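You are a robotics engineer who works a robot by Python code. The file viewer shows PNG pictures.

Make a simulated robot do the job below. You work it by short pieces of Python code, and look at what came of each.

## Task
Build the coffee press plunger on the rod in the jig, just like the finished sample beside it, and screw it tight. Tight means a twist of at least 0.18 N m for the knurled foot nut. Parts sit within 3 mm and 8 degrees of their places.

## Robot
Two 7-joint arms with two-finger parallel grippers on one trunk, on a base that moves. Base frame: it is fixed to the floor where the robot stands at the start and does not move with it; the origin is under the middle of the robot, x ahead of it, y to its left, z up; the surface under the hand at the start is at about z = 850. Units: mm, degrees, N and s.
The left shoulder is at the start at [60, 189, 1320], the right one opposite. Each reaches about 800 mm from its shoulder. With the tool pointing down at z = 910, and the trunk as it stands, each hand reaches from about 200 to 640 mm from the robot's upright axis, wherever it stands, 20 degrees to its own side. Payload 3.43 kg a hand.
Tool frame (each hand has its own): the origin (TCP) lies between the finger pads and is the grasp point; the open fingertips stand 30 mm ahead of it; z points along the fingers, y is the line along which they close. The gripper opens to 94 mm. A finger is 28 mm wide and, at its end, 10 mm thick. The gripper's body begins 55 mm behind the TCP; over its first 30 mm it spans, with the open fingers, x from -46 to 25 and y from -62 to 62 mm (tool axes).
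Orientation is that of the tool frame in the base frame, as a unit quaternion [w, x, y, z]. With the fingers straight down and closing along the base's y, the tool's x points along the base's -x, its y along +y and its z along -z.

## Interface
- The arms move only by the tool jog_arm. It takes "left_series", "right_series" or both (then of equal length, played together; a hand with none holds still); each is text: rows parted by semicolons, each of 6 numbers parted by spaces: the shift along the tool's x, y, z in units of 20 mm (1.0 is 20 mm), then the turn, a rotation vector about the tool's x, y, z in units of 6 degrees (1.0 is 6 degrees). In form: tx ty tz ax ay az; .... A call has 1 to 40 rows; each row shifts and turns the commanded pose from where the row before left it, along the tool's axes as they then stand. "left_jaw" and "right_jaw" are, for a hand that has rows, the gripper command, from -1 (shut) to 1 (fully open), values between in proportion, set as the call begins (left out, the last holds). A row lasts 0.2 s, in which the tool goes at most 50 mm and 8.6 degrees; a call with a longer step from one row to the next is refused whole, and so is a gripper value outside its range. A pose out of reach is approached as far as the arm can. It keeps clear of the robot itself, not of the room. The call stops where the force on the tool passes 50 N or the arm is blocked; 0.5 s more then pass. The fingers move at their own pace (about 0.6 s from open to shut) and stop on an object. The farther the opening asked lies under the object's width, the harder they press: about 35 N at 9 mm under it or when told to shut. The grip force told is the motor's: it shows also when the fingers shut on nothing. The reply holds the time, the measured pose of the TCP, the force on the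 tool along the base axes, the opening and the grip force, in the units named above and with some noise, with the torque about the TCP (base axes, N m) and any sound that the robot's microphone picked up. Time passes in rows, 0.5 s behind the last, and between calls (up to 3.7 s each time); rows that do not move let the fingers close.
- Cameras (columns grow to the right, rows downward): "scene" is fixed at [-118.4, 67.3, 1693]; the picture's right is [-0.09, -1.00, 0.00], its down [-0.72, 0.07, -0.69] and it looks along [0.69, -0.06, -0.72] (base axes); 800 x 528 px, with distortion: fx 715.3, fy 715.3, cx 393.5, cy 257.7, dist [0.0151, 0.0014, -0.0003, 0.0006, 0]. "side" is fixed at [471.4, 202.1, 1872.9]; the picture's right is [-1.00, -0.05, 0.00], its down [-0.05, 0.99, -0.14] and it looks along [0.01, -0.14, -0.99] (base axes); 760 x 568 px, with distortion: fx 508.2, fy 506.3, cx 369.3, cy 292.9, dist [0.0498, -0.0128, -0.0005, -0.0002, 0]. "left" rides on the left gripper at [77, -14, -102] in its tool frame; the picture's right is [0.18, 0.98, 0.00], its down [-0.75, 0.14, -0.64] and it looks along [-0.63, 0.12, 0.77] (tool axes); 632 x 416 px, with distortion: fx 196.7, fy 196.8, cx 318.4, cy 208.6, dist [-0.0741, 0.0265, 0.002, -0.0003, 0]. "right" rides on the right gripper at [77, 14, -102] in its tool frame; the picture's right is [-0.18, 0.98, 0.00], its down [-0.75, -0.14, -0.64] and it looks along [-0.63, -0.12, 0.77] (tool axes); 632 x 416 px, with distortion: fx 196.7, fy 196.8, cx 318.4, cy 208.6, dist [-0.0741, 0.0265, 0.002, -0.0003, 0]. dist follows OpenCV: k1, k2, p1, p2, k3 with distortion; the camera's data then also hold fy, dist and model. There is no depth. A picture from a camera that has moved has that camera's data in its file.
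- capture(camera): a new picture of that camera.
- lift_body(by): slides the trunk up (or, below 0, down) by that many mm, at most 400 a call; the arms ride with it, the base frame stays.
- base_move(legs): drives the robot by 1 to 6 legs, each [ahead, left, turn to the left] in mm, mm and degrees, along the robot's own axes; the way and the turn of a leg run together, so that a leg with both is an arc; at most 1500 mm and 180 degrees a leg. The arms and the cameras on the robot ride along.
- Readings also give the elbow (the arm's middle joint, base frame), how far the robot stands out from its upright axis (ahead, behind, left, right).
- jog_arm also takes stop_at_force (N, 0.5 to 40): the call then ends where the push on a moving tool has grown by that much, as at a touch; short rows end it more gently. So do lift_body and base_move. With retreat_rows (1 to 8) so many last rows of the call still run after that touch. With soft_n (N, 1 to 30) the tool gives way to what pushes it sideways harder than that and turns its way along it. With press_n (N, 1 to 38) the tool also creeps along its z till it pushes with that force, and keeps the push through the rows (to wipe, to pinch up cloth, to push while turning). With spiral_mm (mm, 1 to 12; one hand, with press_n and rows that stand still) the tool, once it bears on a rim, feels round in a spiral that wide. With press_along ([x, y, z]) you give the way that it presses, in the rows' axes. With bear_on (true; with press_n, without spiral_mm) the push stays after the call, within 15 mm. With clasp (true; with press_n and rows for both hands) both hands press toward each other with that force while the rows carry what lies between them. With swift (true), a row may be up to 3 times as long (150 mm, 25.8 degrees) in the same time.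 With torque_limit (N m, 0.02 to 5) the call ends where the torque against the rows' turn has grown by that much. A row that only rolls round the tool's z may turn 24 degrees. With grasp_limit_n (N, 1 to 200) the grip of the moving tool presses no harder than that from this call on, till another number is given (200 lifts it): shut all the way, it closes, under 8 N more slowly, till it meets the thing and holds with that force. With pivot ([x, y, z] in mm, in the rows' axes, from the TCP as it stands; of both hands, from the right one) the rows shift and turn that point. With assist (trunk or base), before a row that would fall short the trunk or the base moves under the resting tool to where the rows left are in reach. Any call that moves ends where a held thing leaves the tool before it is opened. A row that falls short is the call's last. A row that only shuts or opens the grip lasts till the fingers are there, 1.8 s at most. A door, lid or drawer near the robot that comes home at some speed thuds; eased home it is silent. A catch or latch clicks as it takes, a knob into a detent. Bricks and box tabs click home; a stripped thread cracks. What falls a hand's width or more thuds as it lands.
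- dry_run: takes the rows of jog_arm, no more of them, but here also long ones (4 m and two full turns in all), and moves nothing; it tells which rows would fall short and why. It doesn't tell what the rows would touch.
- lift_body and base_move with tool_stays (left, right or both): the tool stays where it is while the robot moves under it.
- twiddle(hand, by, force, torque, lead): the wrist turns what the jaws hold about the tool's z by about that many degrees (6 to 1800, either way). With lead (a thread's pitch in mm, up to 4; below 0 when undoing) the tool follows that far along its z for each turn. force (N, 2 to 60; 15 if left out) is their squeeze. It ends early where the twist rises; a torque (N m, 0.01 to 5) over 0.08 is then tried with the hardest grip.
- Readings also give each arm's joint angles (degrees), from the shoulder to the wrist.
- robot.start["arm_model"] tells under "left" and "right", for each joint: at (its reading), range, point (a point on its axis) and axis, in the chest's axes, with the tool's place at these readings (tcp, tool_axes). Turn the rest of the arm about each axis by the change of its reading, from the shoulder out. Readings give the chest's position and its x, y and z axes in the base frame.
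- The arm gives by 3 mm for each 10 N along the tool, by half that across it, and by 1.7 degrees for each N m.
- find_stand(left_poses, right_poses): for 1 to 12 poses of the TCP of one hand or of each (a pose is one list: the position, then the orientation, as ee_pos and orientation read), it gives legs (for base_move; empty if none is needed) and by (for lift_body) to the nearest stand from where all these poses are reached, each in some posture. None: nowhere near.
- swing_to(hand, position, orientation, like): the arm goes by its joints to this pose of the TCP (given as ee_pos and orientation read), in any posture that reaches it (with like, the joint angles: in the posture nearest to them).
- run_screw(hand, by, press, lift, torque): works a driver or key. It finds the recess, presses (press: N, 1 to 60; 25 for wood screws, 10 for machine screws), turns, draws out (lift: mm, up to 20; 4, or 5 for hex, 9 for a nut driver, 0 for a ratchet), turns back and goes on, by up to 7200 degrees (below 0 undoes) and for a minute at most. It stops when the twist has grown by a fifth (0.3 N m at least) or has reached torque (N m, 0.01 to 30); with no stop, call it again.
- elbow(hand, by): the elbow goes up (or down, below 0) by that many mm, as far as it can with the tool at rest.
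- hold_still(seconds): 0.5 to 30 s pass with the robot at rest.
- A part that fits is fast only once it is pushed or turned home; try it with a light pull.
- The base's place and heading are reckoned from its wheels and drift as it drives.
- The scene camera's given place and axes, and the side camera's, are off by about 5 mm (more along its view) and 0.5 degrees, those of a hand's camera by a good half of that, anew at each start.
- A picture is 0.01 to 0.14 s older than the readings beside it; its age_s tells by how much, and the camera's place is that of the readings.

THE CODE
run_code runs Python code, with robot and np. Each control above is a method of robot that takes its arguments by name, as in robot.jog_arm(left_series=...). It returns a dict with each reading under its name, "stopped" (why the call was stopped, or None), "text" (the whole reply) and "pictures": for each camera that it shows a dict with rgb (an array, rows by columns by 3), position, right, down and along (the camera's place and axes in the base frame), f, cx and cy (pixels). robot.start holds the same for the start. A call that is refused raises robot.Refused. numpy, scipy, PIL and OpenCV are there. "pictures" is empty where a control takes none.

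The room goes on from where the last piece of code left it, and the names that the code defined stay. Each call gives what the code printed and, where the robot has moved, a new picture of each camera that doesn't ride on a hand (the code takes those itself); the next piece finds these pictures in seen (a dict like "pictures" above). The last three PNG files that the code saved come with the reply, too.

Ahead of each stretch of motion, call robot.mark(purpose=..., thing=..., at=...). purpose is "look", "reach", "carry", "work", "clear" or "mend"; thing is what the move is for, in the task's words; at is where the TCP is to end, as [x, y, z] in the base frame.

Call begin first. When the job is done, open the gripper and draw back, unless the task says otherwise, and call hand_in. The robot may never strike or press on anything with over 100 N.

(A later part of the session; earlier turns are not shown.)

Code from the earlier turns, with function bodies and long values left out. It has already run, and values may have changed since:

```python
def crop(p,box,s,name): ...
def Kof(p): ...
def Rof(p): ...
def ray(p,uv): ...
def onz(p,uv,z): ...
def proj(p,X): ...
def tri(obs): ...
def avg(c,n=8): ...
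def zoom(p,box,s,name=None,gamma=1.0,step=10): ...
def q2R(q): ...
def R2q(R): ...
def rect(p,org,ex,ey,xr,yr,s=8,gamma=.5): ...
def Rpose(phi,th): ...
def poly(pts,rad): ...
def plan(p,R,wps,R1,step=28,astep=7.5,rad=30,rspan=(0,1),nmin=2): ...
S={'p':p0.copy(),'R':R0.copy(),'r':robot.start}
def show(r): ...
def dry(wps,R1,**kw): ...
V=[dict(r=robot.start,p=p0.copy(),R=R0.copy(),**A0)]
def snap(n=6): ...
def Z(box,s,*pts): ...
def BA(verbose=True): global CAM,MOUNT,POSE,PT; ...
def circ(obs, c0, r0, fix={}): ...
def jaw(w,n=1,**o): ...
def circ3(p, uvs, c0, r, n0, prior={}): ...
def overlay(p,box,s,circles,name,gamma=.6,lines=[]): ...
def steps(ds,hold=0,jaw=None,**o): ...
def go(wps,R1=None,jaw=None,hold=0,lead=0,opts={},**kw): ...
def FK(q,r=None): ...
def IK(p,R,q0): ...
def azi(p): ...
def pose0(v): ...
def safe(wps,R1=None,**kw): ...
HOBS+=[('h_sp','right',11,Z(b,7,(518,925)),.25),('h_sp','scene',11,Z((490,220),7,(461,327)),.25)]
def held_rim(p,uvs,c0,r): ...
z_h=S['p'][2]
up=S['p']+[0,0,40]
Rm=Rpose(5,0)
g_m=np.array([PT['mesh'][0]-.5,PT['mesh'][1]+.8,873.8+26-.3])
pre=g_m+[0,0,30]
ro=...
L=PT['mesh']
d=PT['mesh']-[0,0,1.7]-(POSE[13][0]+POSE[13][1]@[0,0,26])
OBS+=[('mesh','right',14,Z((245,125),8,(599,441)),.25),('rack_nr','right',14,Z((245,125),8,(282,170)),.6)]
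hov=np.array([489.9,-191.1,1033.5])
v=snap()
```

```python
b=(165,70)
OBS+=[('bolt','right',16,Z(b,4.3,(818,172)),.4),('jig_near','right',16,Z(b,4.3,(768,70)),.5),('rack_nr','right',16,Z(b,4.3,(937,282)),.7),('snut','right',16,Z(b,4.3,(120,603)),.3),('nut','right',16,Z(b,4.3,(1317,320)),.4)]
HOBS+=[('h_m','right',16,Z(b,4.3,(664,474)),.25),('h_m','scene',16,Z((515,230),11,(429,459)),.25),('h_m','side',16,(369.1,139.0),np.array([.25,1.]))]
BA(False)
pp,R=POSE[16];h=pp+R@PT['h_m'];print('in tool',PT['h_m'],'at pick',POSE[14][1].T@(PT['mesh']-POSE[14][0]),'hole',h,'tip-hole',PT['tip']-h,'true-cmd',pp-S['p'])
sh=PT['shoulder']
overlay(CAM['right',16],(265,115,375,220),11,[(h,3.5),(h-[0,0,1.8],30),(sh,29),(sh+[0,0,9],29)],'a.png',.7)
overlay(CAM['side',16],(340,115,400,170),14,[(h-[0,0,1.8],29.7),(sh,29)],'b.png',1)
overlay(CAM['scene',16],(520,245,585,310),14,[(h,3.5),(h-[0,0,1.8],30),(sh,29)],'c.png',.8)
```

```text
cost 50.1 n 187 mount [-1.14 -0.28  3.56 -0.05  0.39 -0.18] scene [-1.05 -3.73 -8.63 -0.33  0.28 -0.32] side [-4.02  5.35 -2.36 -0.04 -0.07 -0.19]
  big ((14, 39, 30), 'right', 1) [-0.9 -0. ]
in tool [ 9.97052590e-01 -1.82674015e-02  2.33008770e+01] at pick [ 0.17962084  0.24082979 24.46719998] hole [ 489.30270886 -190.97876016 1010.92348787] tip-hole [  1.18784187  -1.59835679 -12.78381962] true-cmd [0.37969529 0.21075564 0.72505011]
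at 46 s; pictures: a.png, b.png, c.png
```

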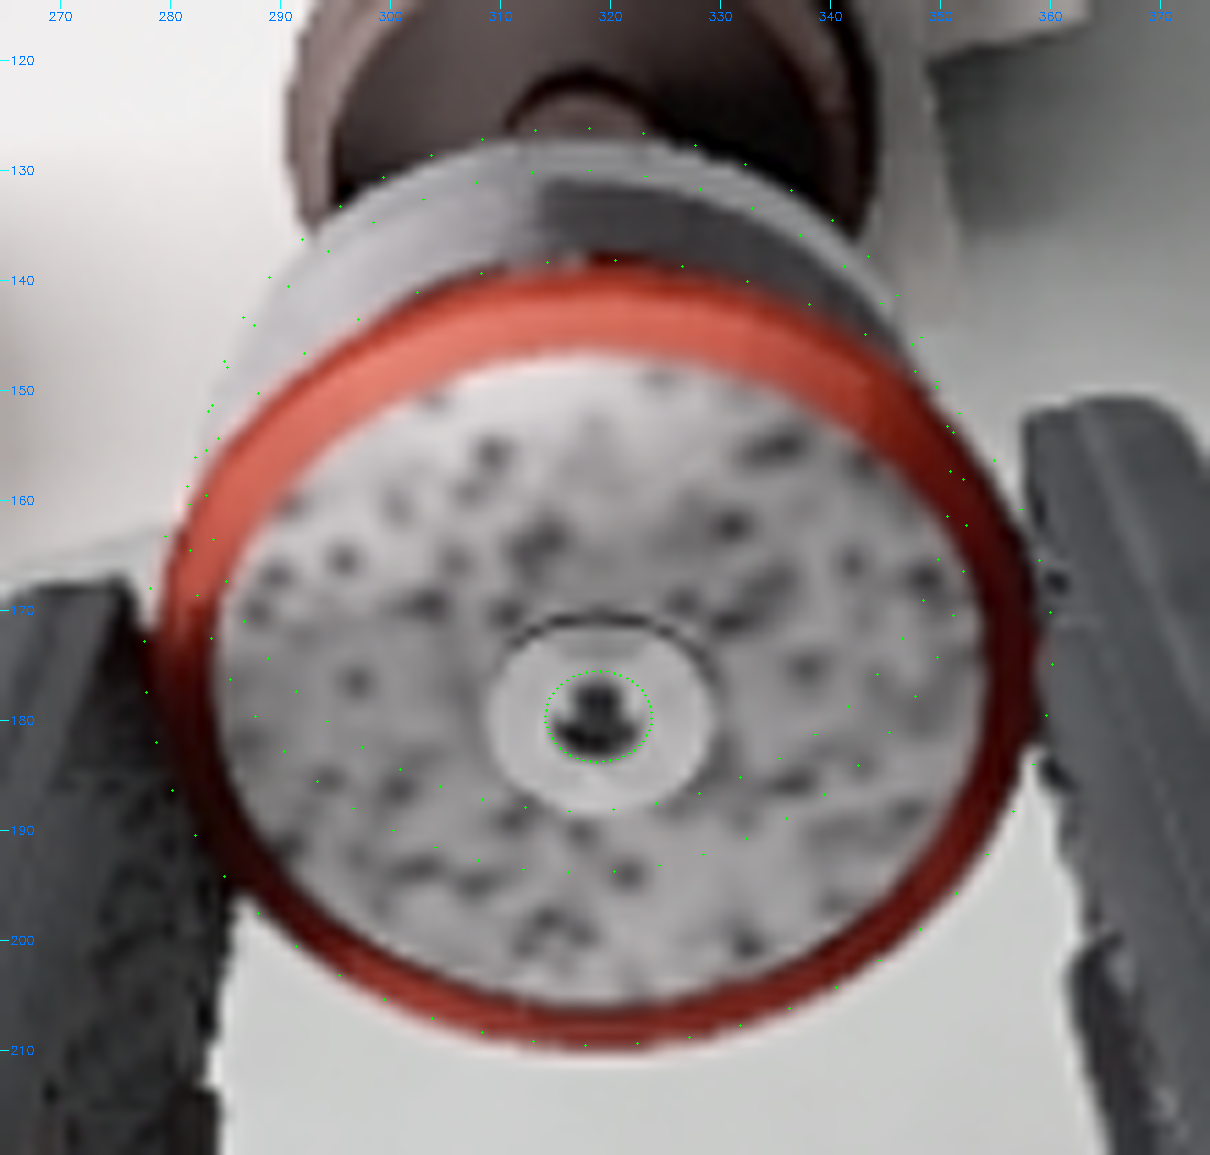

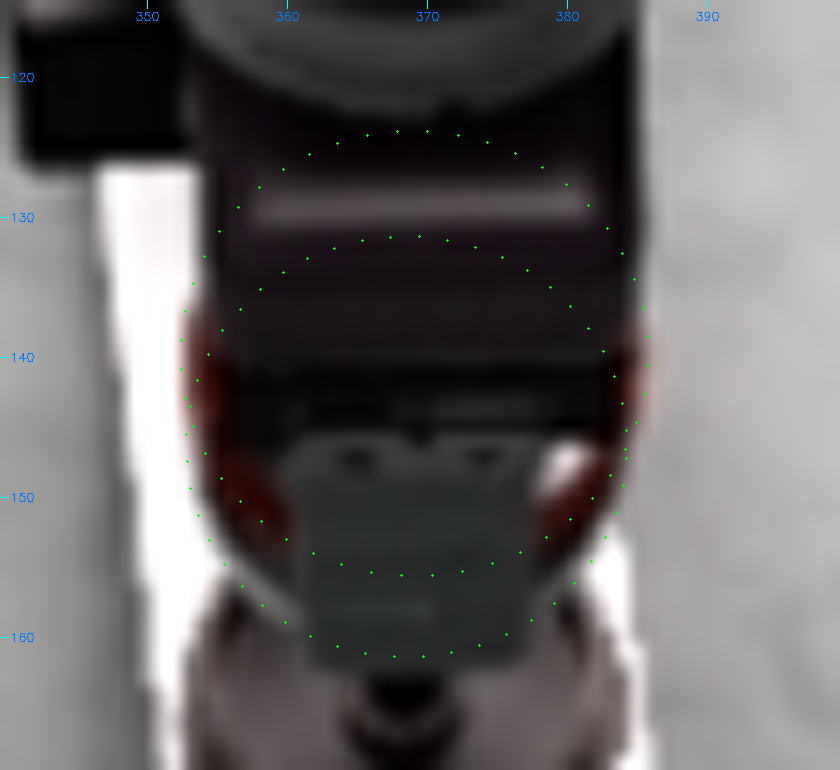

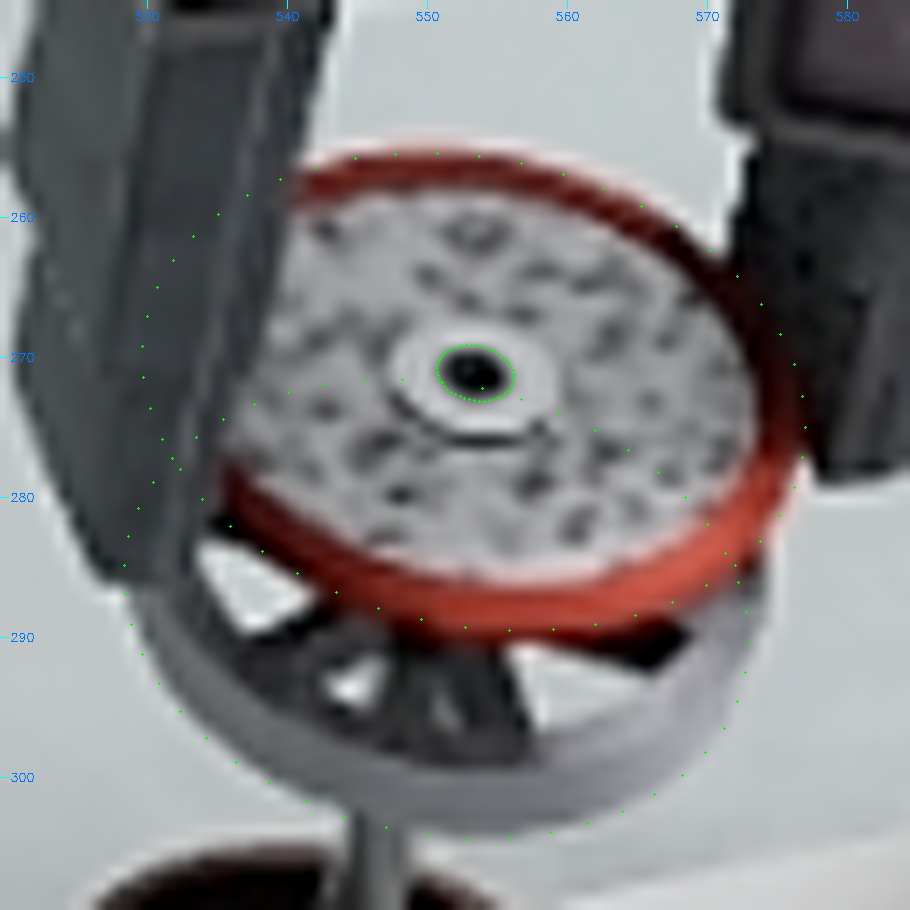

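```python
z_h=S['p'][2]
ds=[[.6,-.85,-2],[.5,-.65,-2.5]]+[[0,0,-d] for d in [2,1.5,1.3,1.3,1.5,2,2,1.5,1.2,1.2,1.2,1.2,1]]
r=steps(ds,stop_at_force=2.5)
print(np.cumsum([d[2] for d in ds]))
v=snap()
zoom(v['right'],(265,115,375,220),10,'a.png',.7)
zoom(v['scene'],(510,235,660,325),9,'b.png',.8)
```

```text
stopped stopped in row 12 (right hand): the force on the tool changed by as much as was asked; the commanded pose now lies on the row's line, as far along as the tool got t 48.7 pos [491.7, -192.4, 1017.5] cmd [ 491.  -192.6 1010.1] rot err [-0.12  0.11 -0.07]
 F [-0.1, 0.5, 0.3] M [0.04, 0.0, 0.0] w 57.6 gf 26.0 J [0.6, 57.4, 3.0, 95.8, 0.2, 23.8, -5.7] chest [3.2, 0.5, 1322.0]
time: 48.7
left_ee_pos: [253.1, 366.2, 1135.5]
left_orientation: [-0.001, -0.001, 1.0, -0.001]
left_force: [0.1, 0.2, 0.1]
left_moment: [0.0, 0.01, -0.02]
left_grip_width: 93.7
left_gripper_force: 0.1
left_joint angles: [42.8, 7.4, 29.3, 124.8, 0.0, 18.5, -42.9]
left_elbow: [163.6, 285.9, 1586.0]
right_ee_pos: [491.7, -192.4, 1017.5]
right_orientation: [-0.001, -0.043, 0.999, -0.001]
right_force: 
[ -2.   -4.5  -6.5  -8.   -9.3 -10.6 -12.1 -14.1 -16.1 -17.6 -18.8 -20.
 -21.2 -22.4 -23.4]
view 17 cam in cmd tool [  77.1   14.1 -110.3]
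at 49 s; pictures: scene, side, a.png, b.png
```

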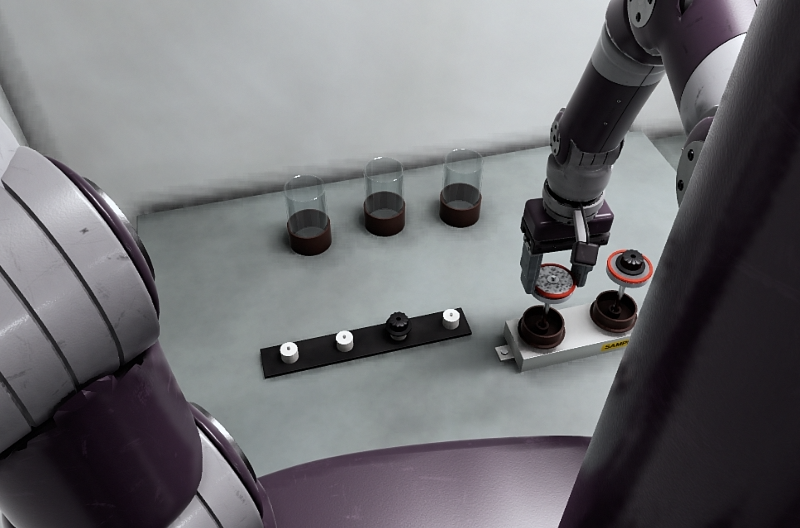

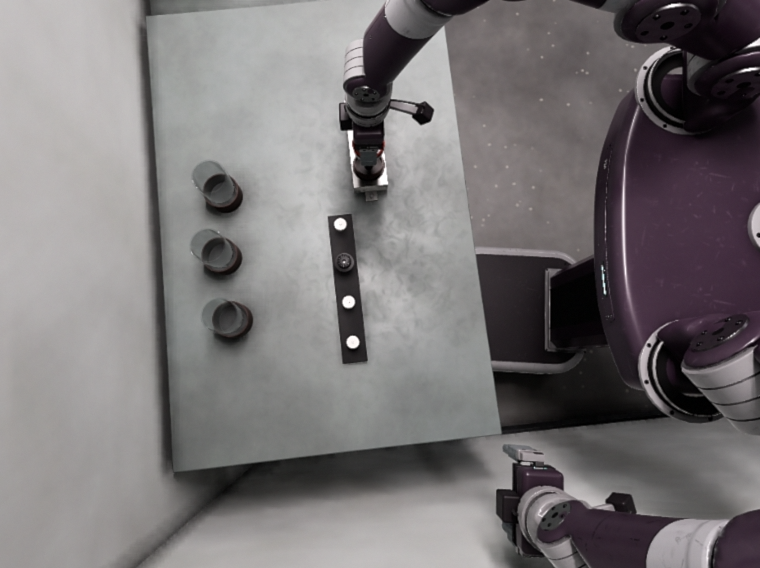

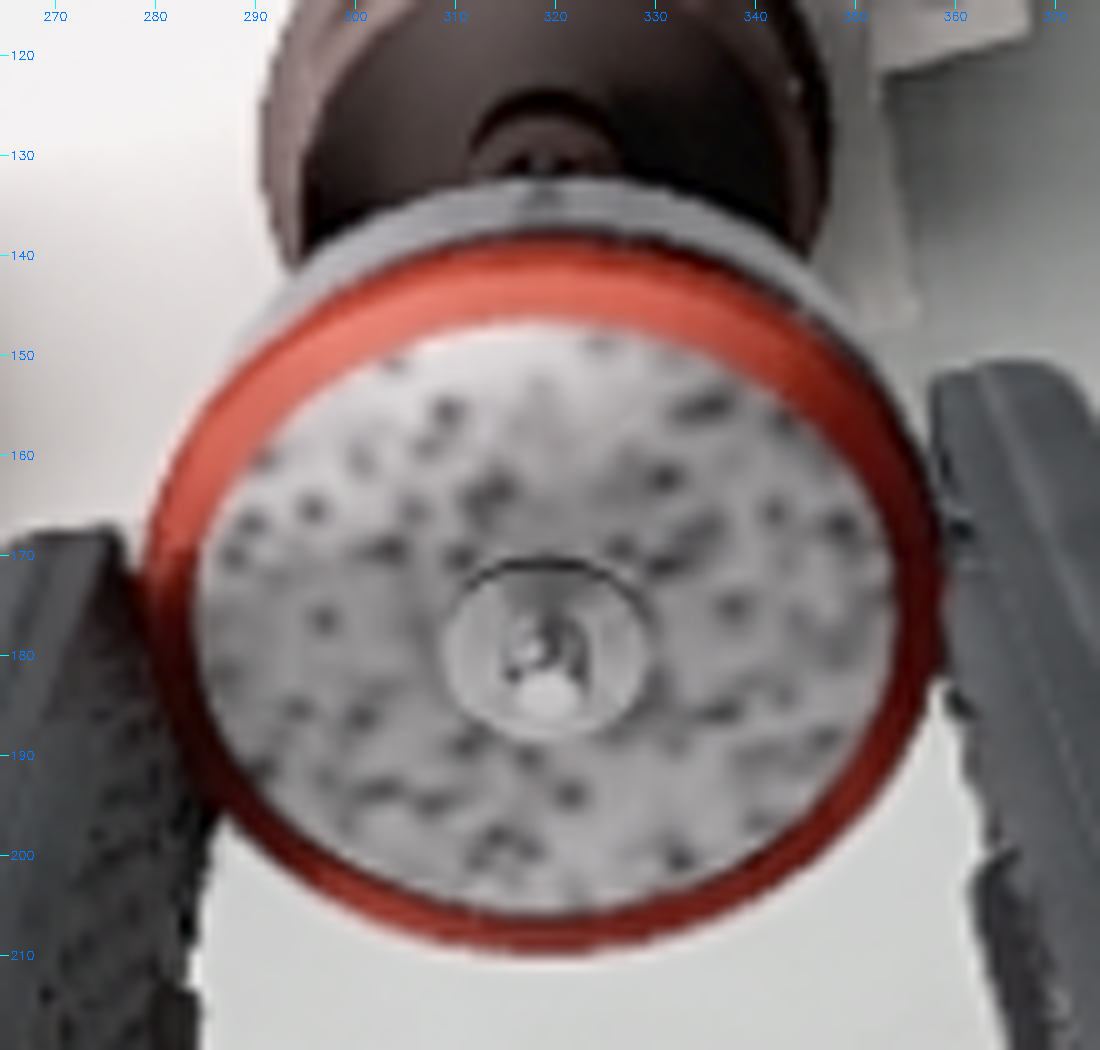

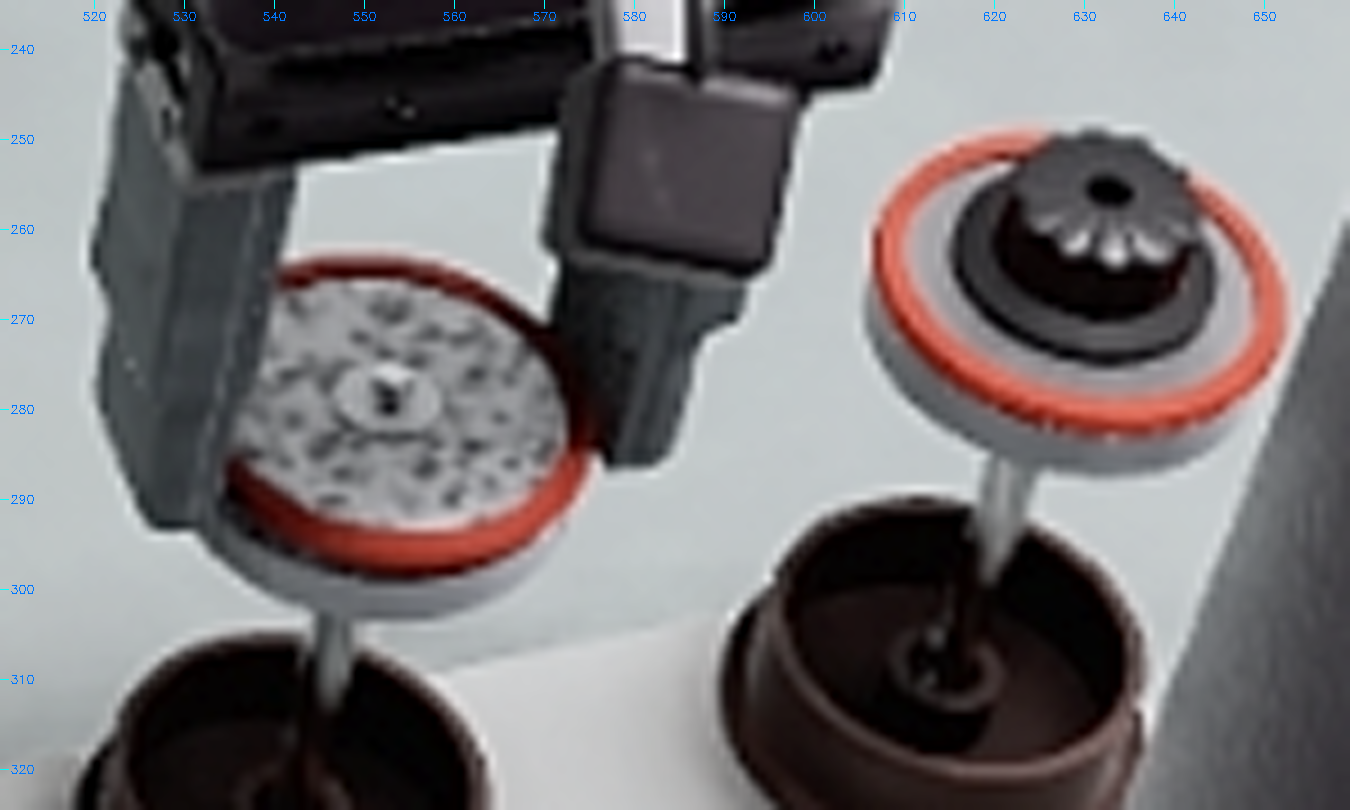

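```python
S['p'][2]=z_h-16.7; V[17]['p']=S['p'].copy(); rod_cmd=S['p'].copy()
up=S['p']+[0,0,26]
robot.mark(purpose='clear',thing='mesh disc',at=up.tolist())
r=safe([up],jaw=70,lead=1,step=18)
g_n=np.array([PT['nut'][0]-.7,PT['nut'][1]-.7,PT['nut'][2]-10.8+30])
pre=g_n+[0,0,28]
robot.mark(purpose='reach',thing='knurled foot nut',at=g_n.tolist())
r=safe([[508,-100,up[2]+4],pre+[-3,-8,45],pre],jaw=46,step=36,rad=[40,35])
v=snap()
zoom(v['right'],(0,0,632,416),2,'a.png',.7,50)
zoom(v['right'],(265,115,375,215),11,'b.png',.5)
zoom(v['scene'],(510,235,660,365),8,'c.png',.8)
```

```text
stopped None t 50.0 pos [491.4, -192.4, 1043.0] cmd [ 491.  -192.6 1042.8] rot err [-0.12  0.11 -0.07]
 F [0.7, 0.3, 0.5] M [0.02, -0.02, 0.03] w 69.6 gf 0.1 J [0.6, 53.8, 2.5, 97.6, 0.0, 26.1, -5.5] chest [3.0, 0.6, 1322.0]
stopped None t 53.1 pos [527.9, 5.0, 937.1] cmd [527.9   5.6 936.4] rot err [-0.23  0.1  -0.07]
 F [-0.4, 0.3, -0.5] M [0.02, 0.0, -0.02] w 45.9 gf 0.1 J [-22.6, 80.4, -1.0, 65.2, -0.2, 35.4, 18.0] chest [2.2, 0.7, 1323.0]
view 18 cam in cmd tool [  78.2   15.7 -102.1]
at 53 s; pictures: scene, side, a.png, b.png, c.png
```

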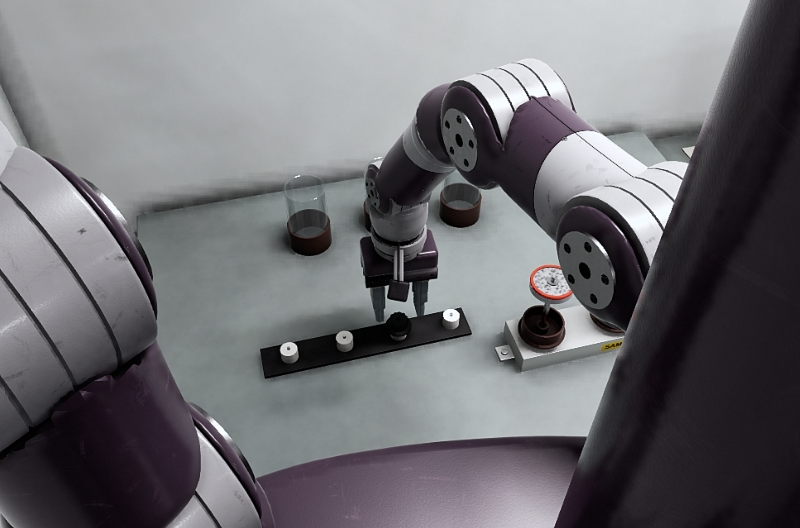

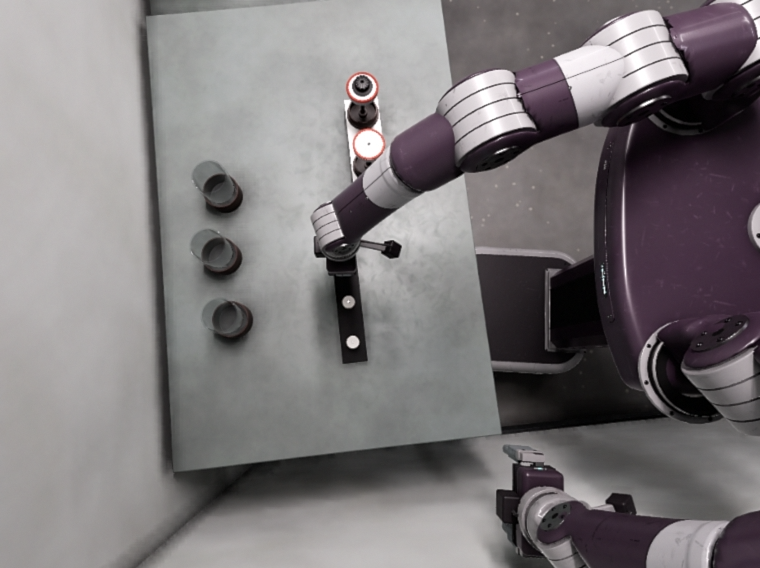

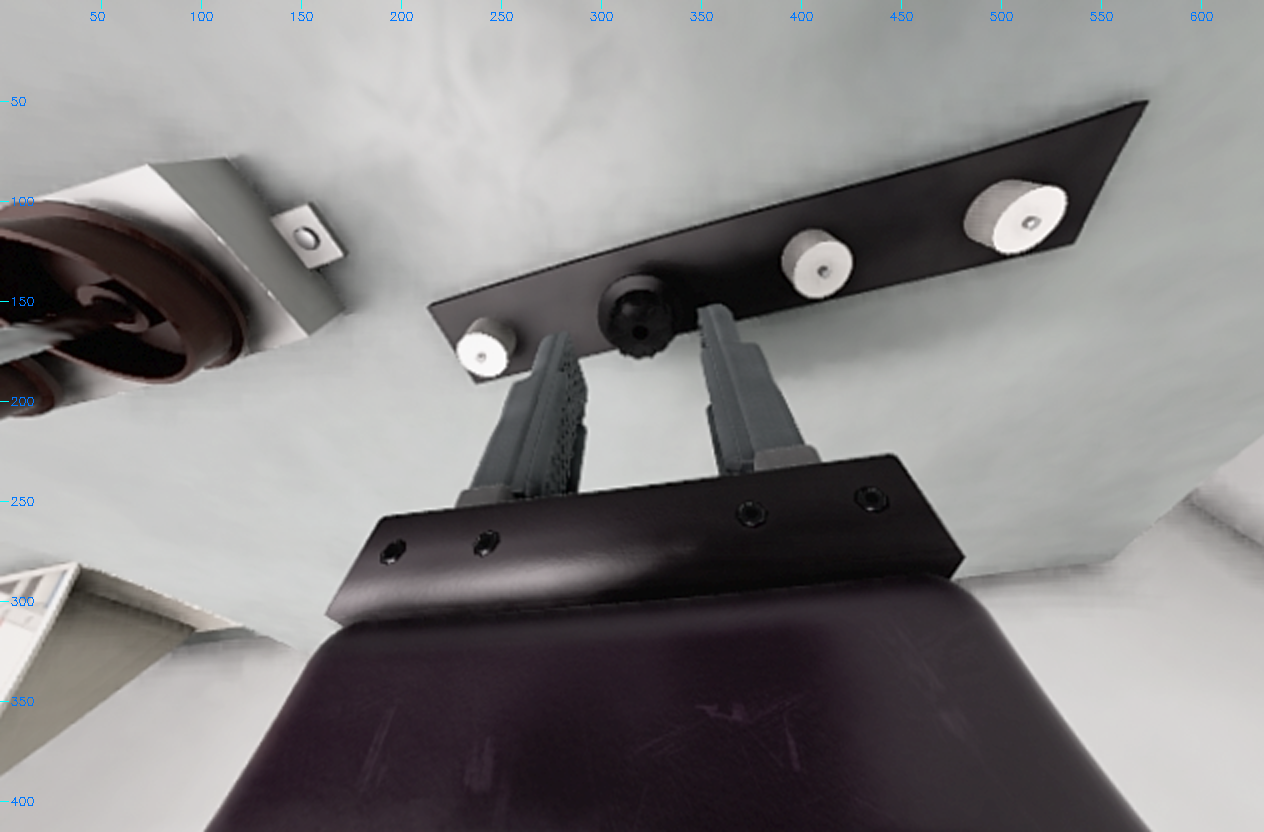

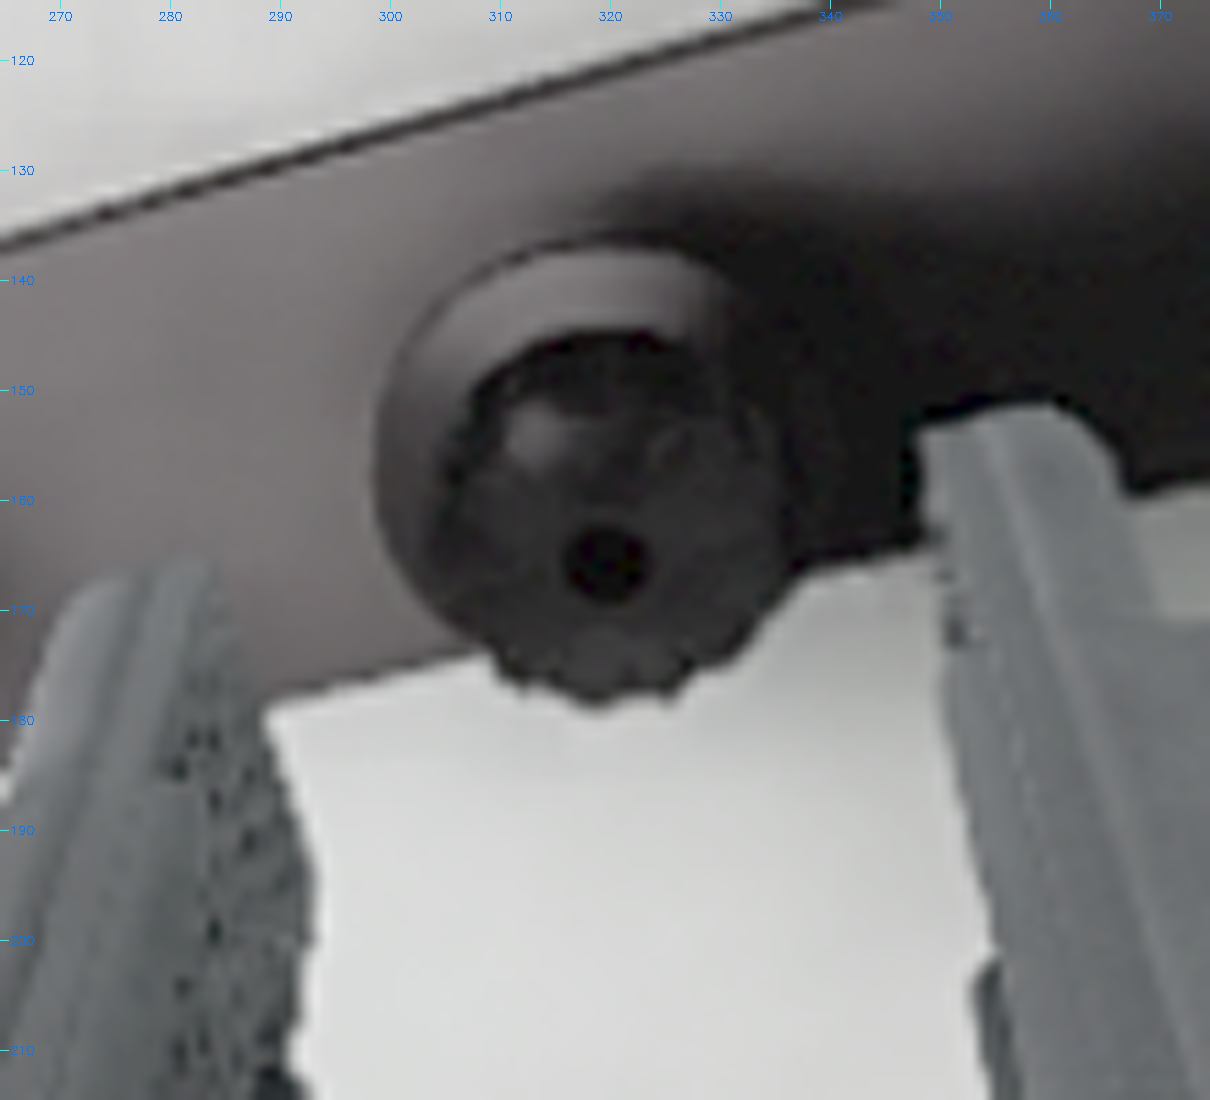

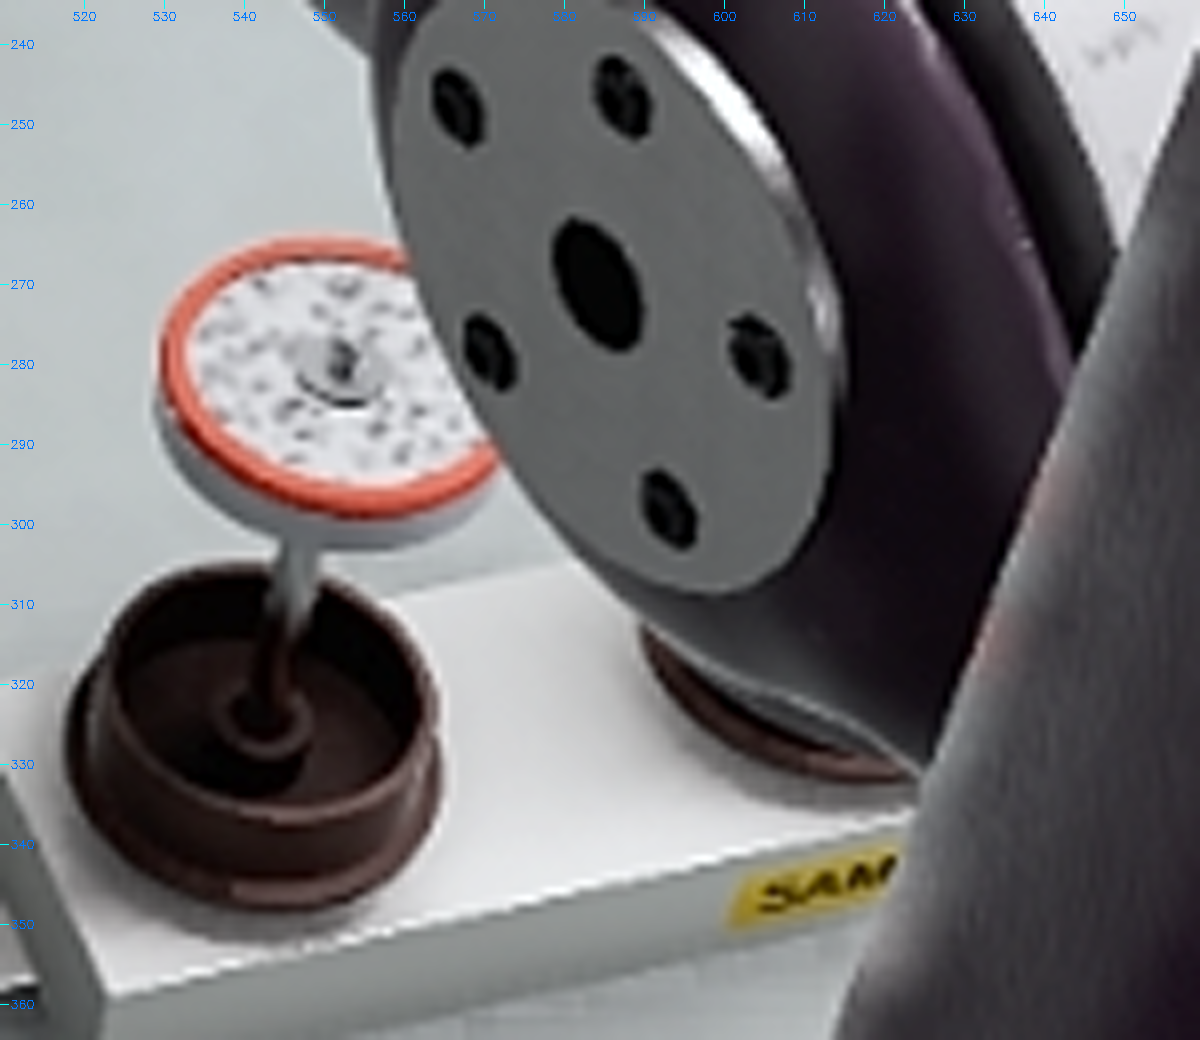

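```python
OBS+=[('nut','right',18,Z((265,115),11,(607,565)),.25),('rack_nr','right',18,Z((0,0),2,(428,307)),.7),('bolt','right',18,Z((0,0),2,(305.5,238)),.7),('jig_near','right',18,Z((0,0),2,(148,164)),.8),('jig_far','right',18,Z((0,0),2,(306,336)),.8),('rack_near','right',18,Z((0,0),2,(1149,101)),.8),('rack_far','right',18,Z((0,0),2,(1075,243)),.8)]
BA(False);print(PT['nut'],PT['tip'],POSE[18][0]-S['p'])
d=PT['nut']-(POSE[18][0]+POSE[18][1]@[-.3,0,19.2]);print(d)
assert np.abs(d[:2]).max()<3
r=safe([S['p']+d],step=14)
snap()
r=jaw(0,2)
v=snap()
zoom(V[-2]['right'],(275,135,365,225),11,'a.png',.4)
zoom(v['right'],(275,135,365,225),11,'b.png',.4)
```

```text
cost 54.5 n 201 mount [-1.11 -0.18  3.48 -0.08  0.38 -0.19] scene [-0.8  -3.48 -8.53 -0.32  0.27 -0.31] side [-3.96  5.25 -2.56 -0.04 -0.07 -0.18]
  big ((14, 39, 30), 'right', 1) [-1.  0.]
  big ((14, 47, 30), 'right', 0) [-0.8  0.4]
[528.60221399   6.1485581  889.20854773] [ 490.42177177 -192.59996361  998.16071844] [-0.63832968  0.16533234  1.45822108]
[  1.03481017   0.39542447 -29.43168539]
stopped None t 54.3 pos [529.5, 4.9, 908.3] cmd [529.   6. 907.] rot err [-0.23  0.1  -0.19]
 F [-1.2, 0.6, 0.5] M [0.04, -0.01, 0.03] w 45.9 gf 0.2 J [-22.5, 86.3, -1.5, 59.4, -0.2, 35.9, 17.8] chest [2.2, 0.7, 1323.0]
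view 19 cam in cmd tool [  77.6   14.2 -101.7]
stopped None t 55.5 pos [529.3, 4.9, 908.2] cmd [529.   6. 907.] rot err [-0.01  0.34 -0.07]
 F [-0.6, -0.5, 0.4] M [0.02, 0.0, 0.0] w 26.3 gf 27.4 J [-22.4, 86.3, -1.5, 59.4, 0.2, 35.9, 17.4] chest [2.2, 0.8, 1323.0]
view 20 cam in cmd tool [  77.1   14.4 -102.3]
at 56 s; pictures: scene, side, a.png, b.png
```

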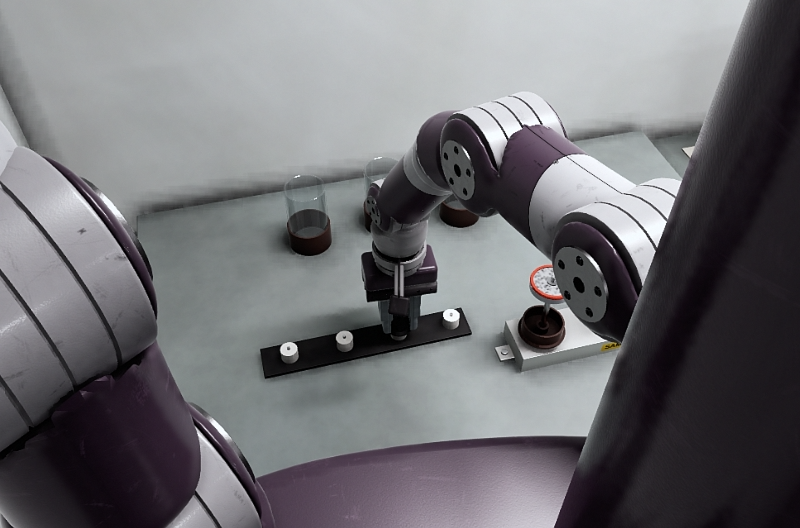

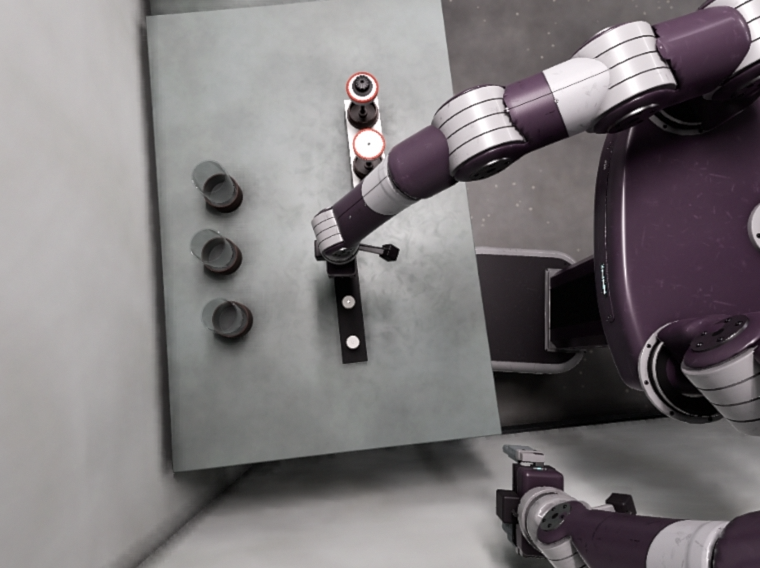

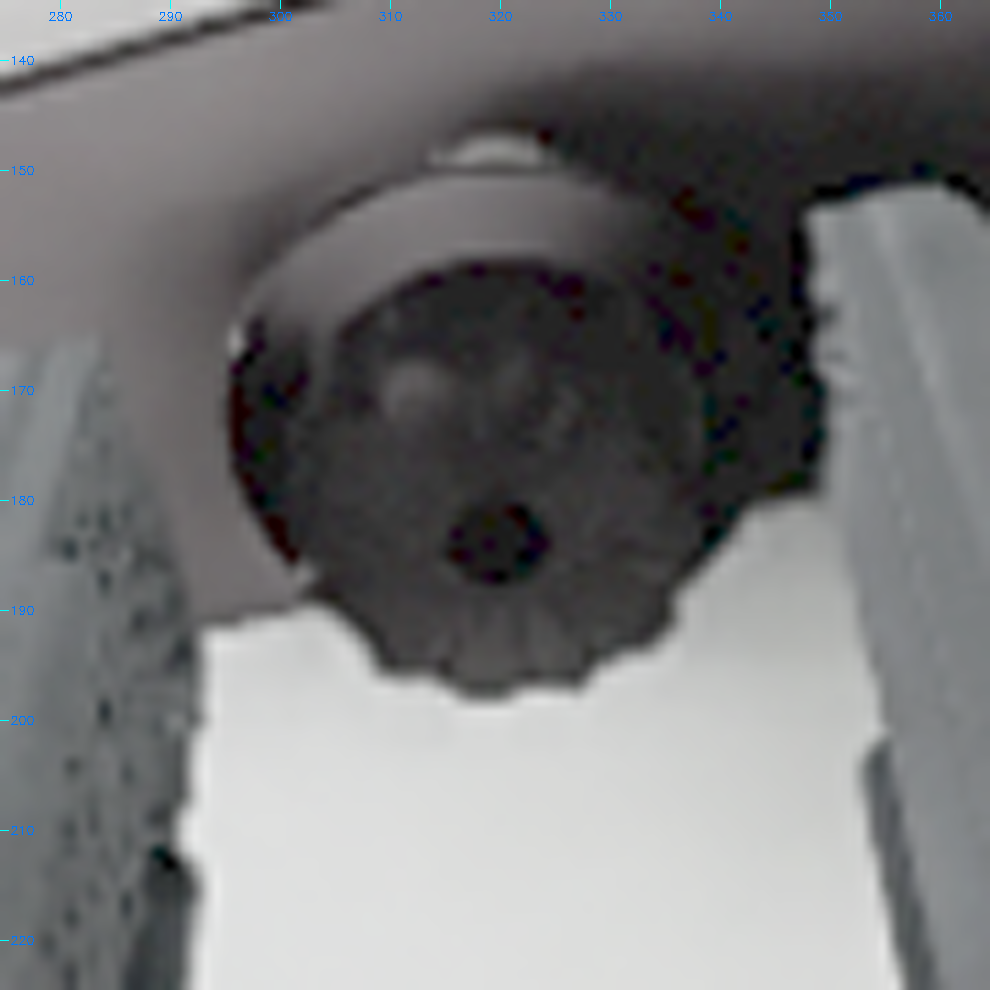

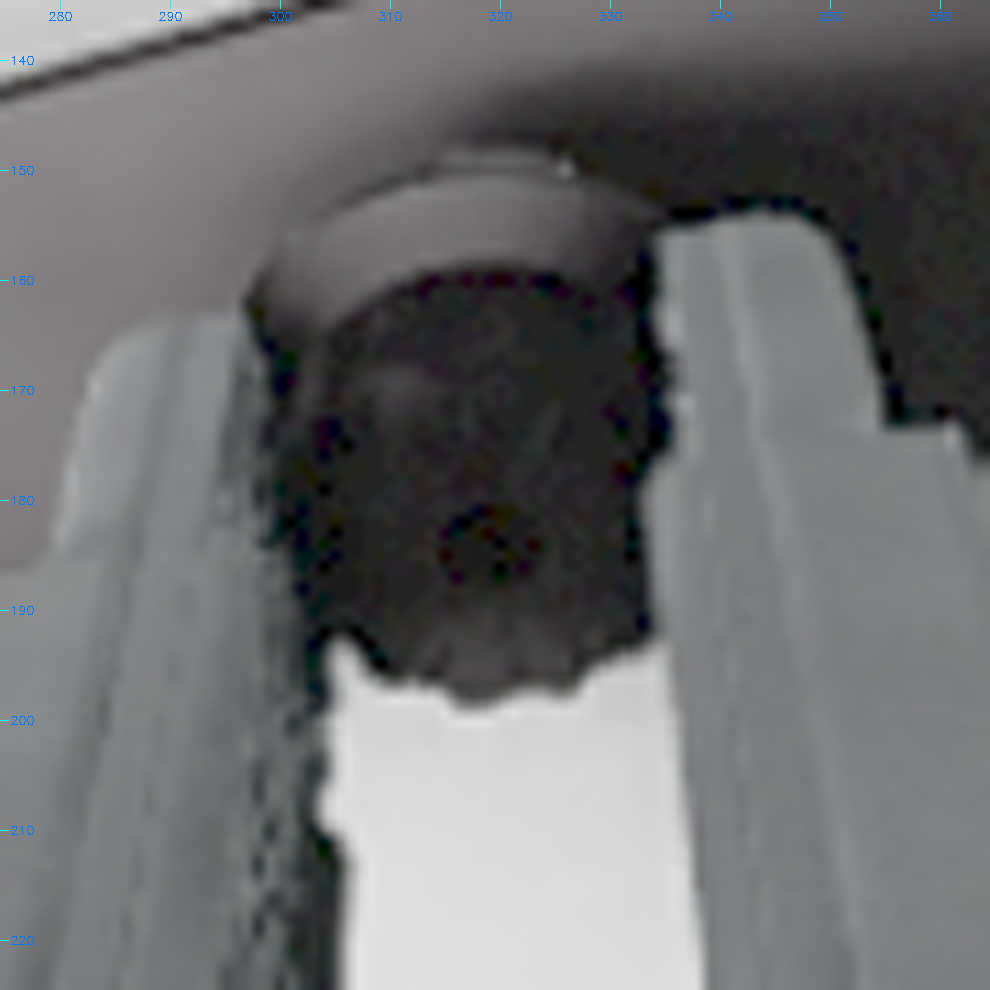

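```python
OBS+=[('nut','right',19,Z((275,135),11,(498,542)),.25)]
Rn=Rpose(110,0)
hov=np.array([490.2,-192.6,1040.5])
robot.mark(purpose='carry',thing='knurled foot nut',at=(hov-[0,0,8]).tolist())
r=safe([S['p']+[0,0,70],hov+[12,70,20],hov+[0,0,18],hov],Rn,step=32,astep=8.3,rad=[45,50,18],rspan=(.04,.98))
v=snap()
zoom(v['right'],(0,0,632,416),2,'a.png',.7,50)
zoom(v['side'],(340,105,400,190),13,'b.png',.7)
zoom(v['scene'],(515,230,605,320),11,'c.png',.7)
```

```text
stopped None t 60.0 pos [490.4, -194.3, 1040.8] cmd [ 490.2 -192.6 1040.5] rot err [-0.03  0.16  0.11]
 F [-0.5, -0.1, 0.0] M [-0.01, 0.02, -0.01] w 26.3 gf 27.5 J [0.7, 51.1, 8.0, 94.6, 0.1, 26.3, -110.9] chest [1.9, 0.6, 1321.4]
view 21 cam in cmd tool [  77.6   15.9 -101.7]
at 60 s; pictures: scene, side, a.png, b.png, c.png
```

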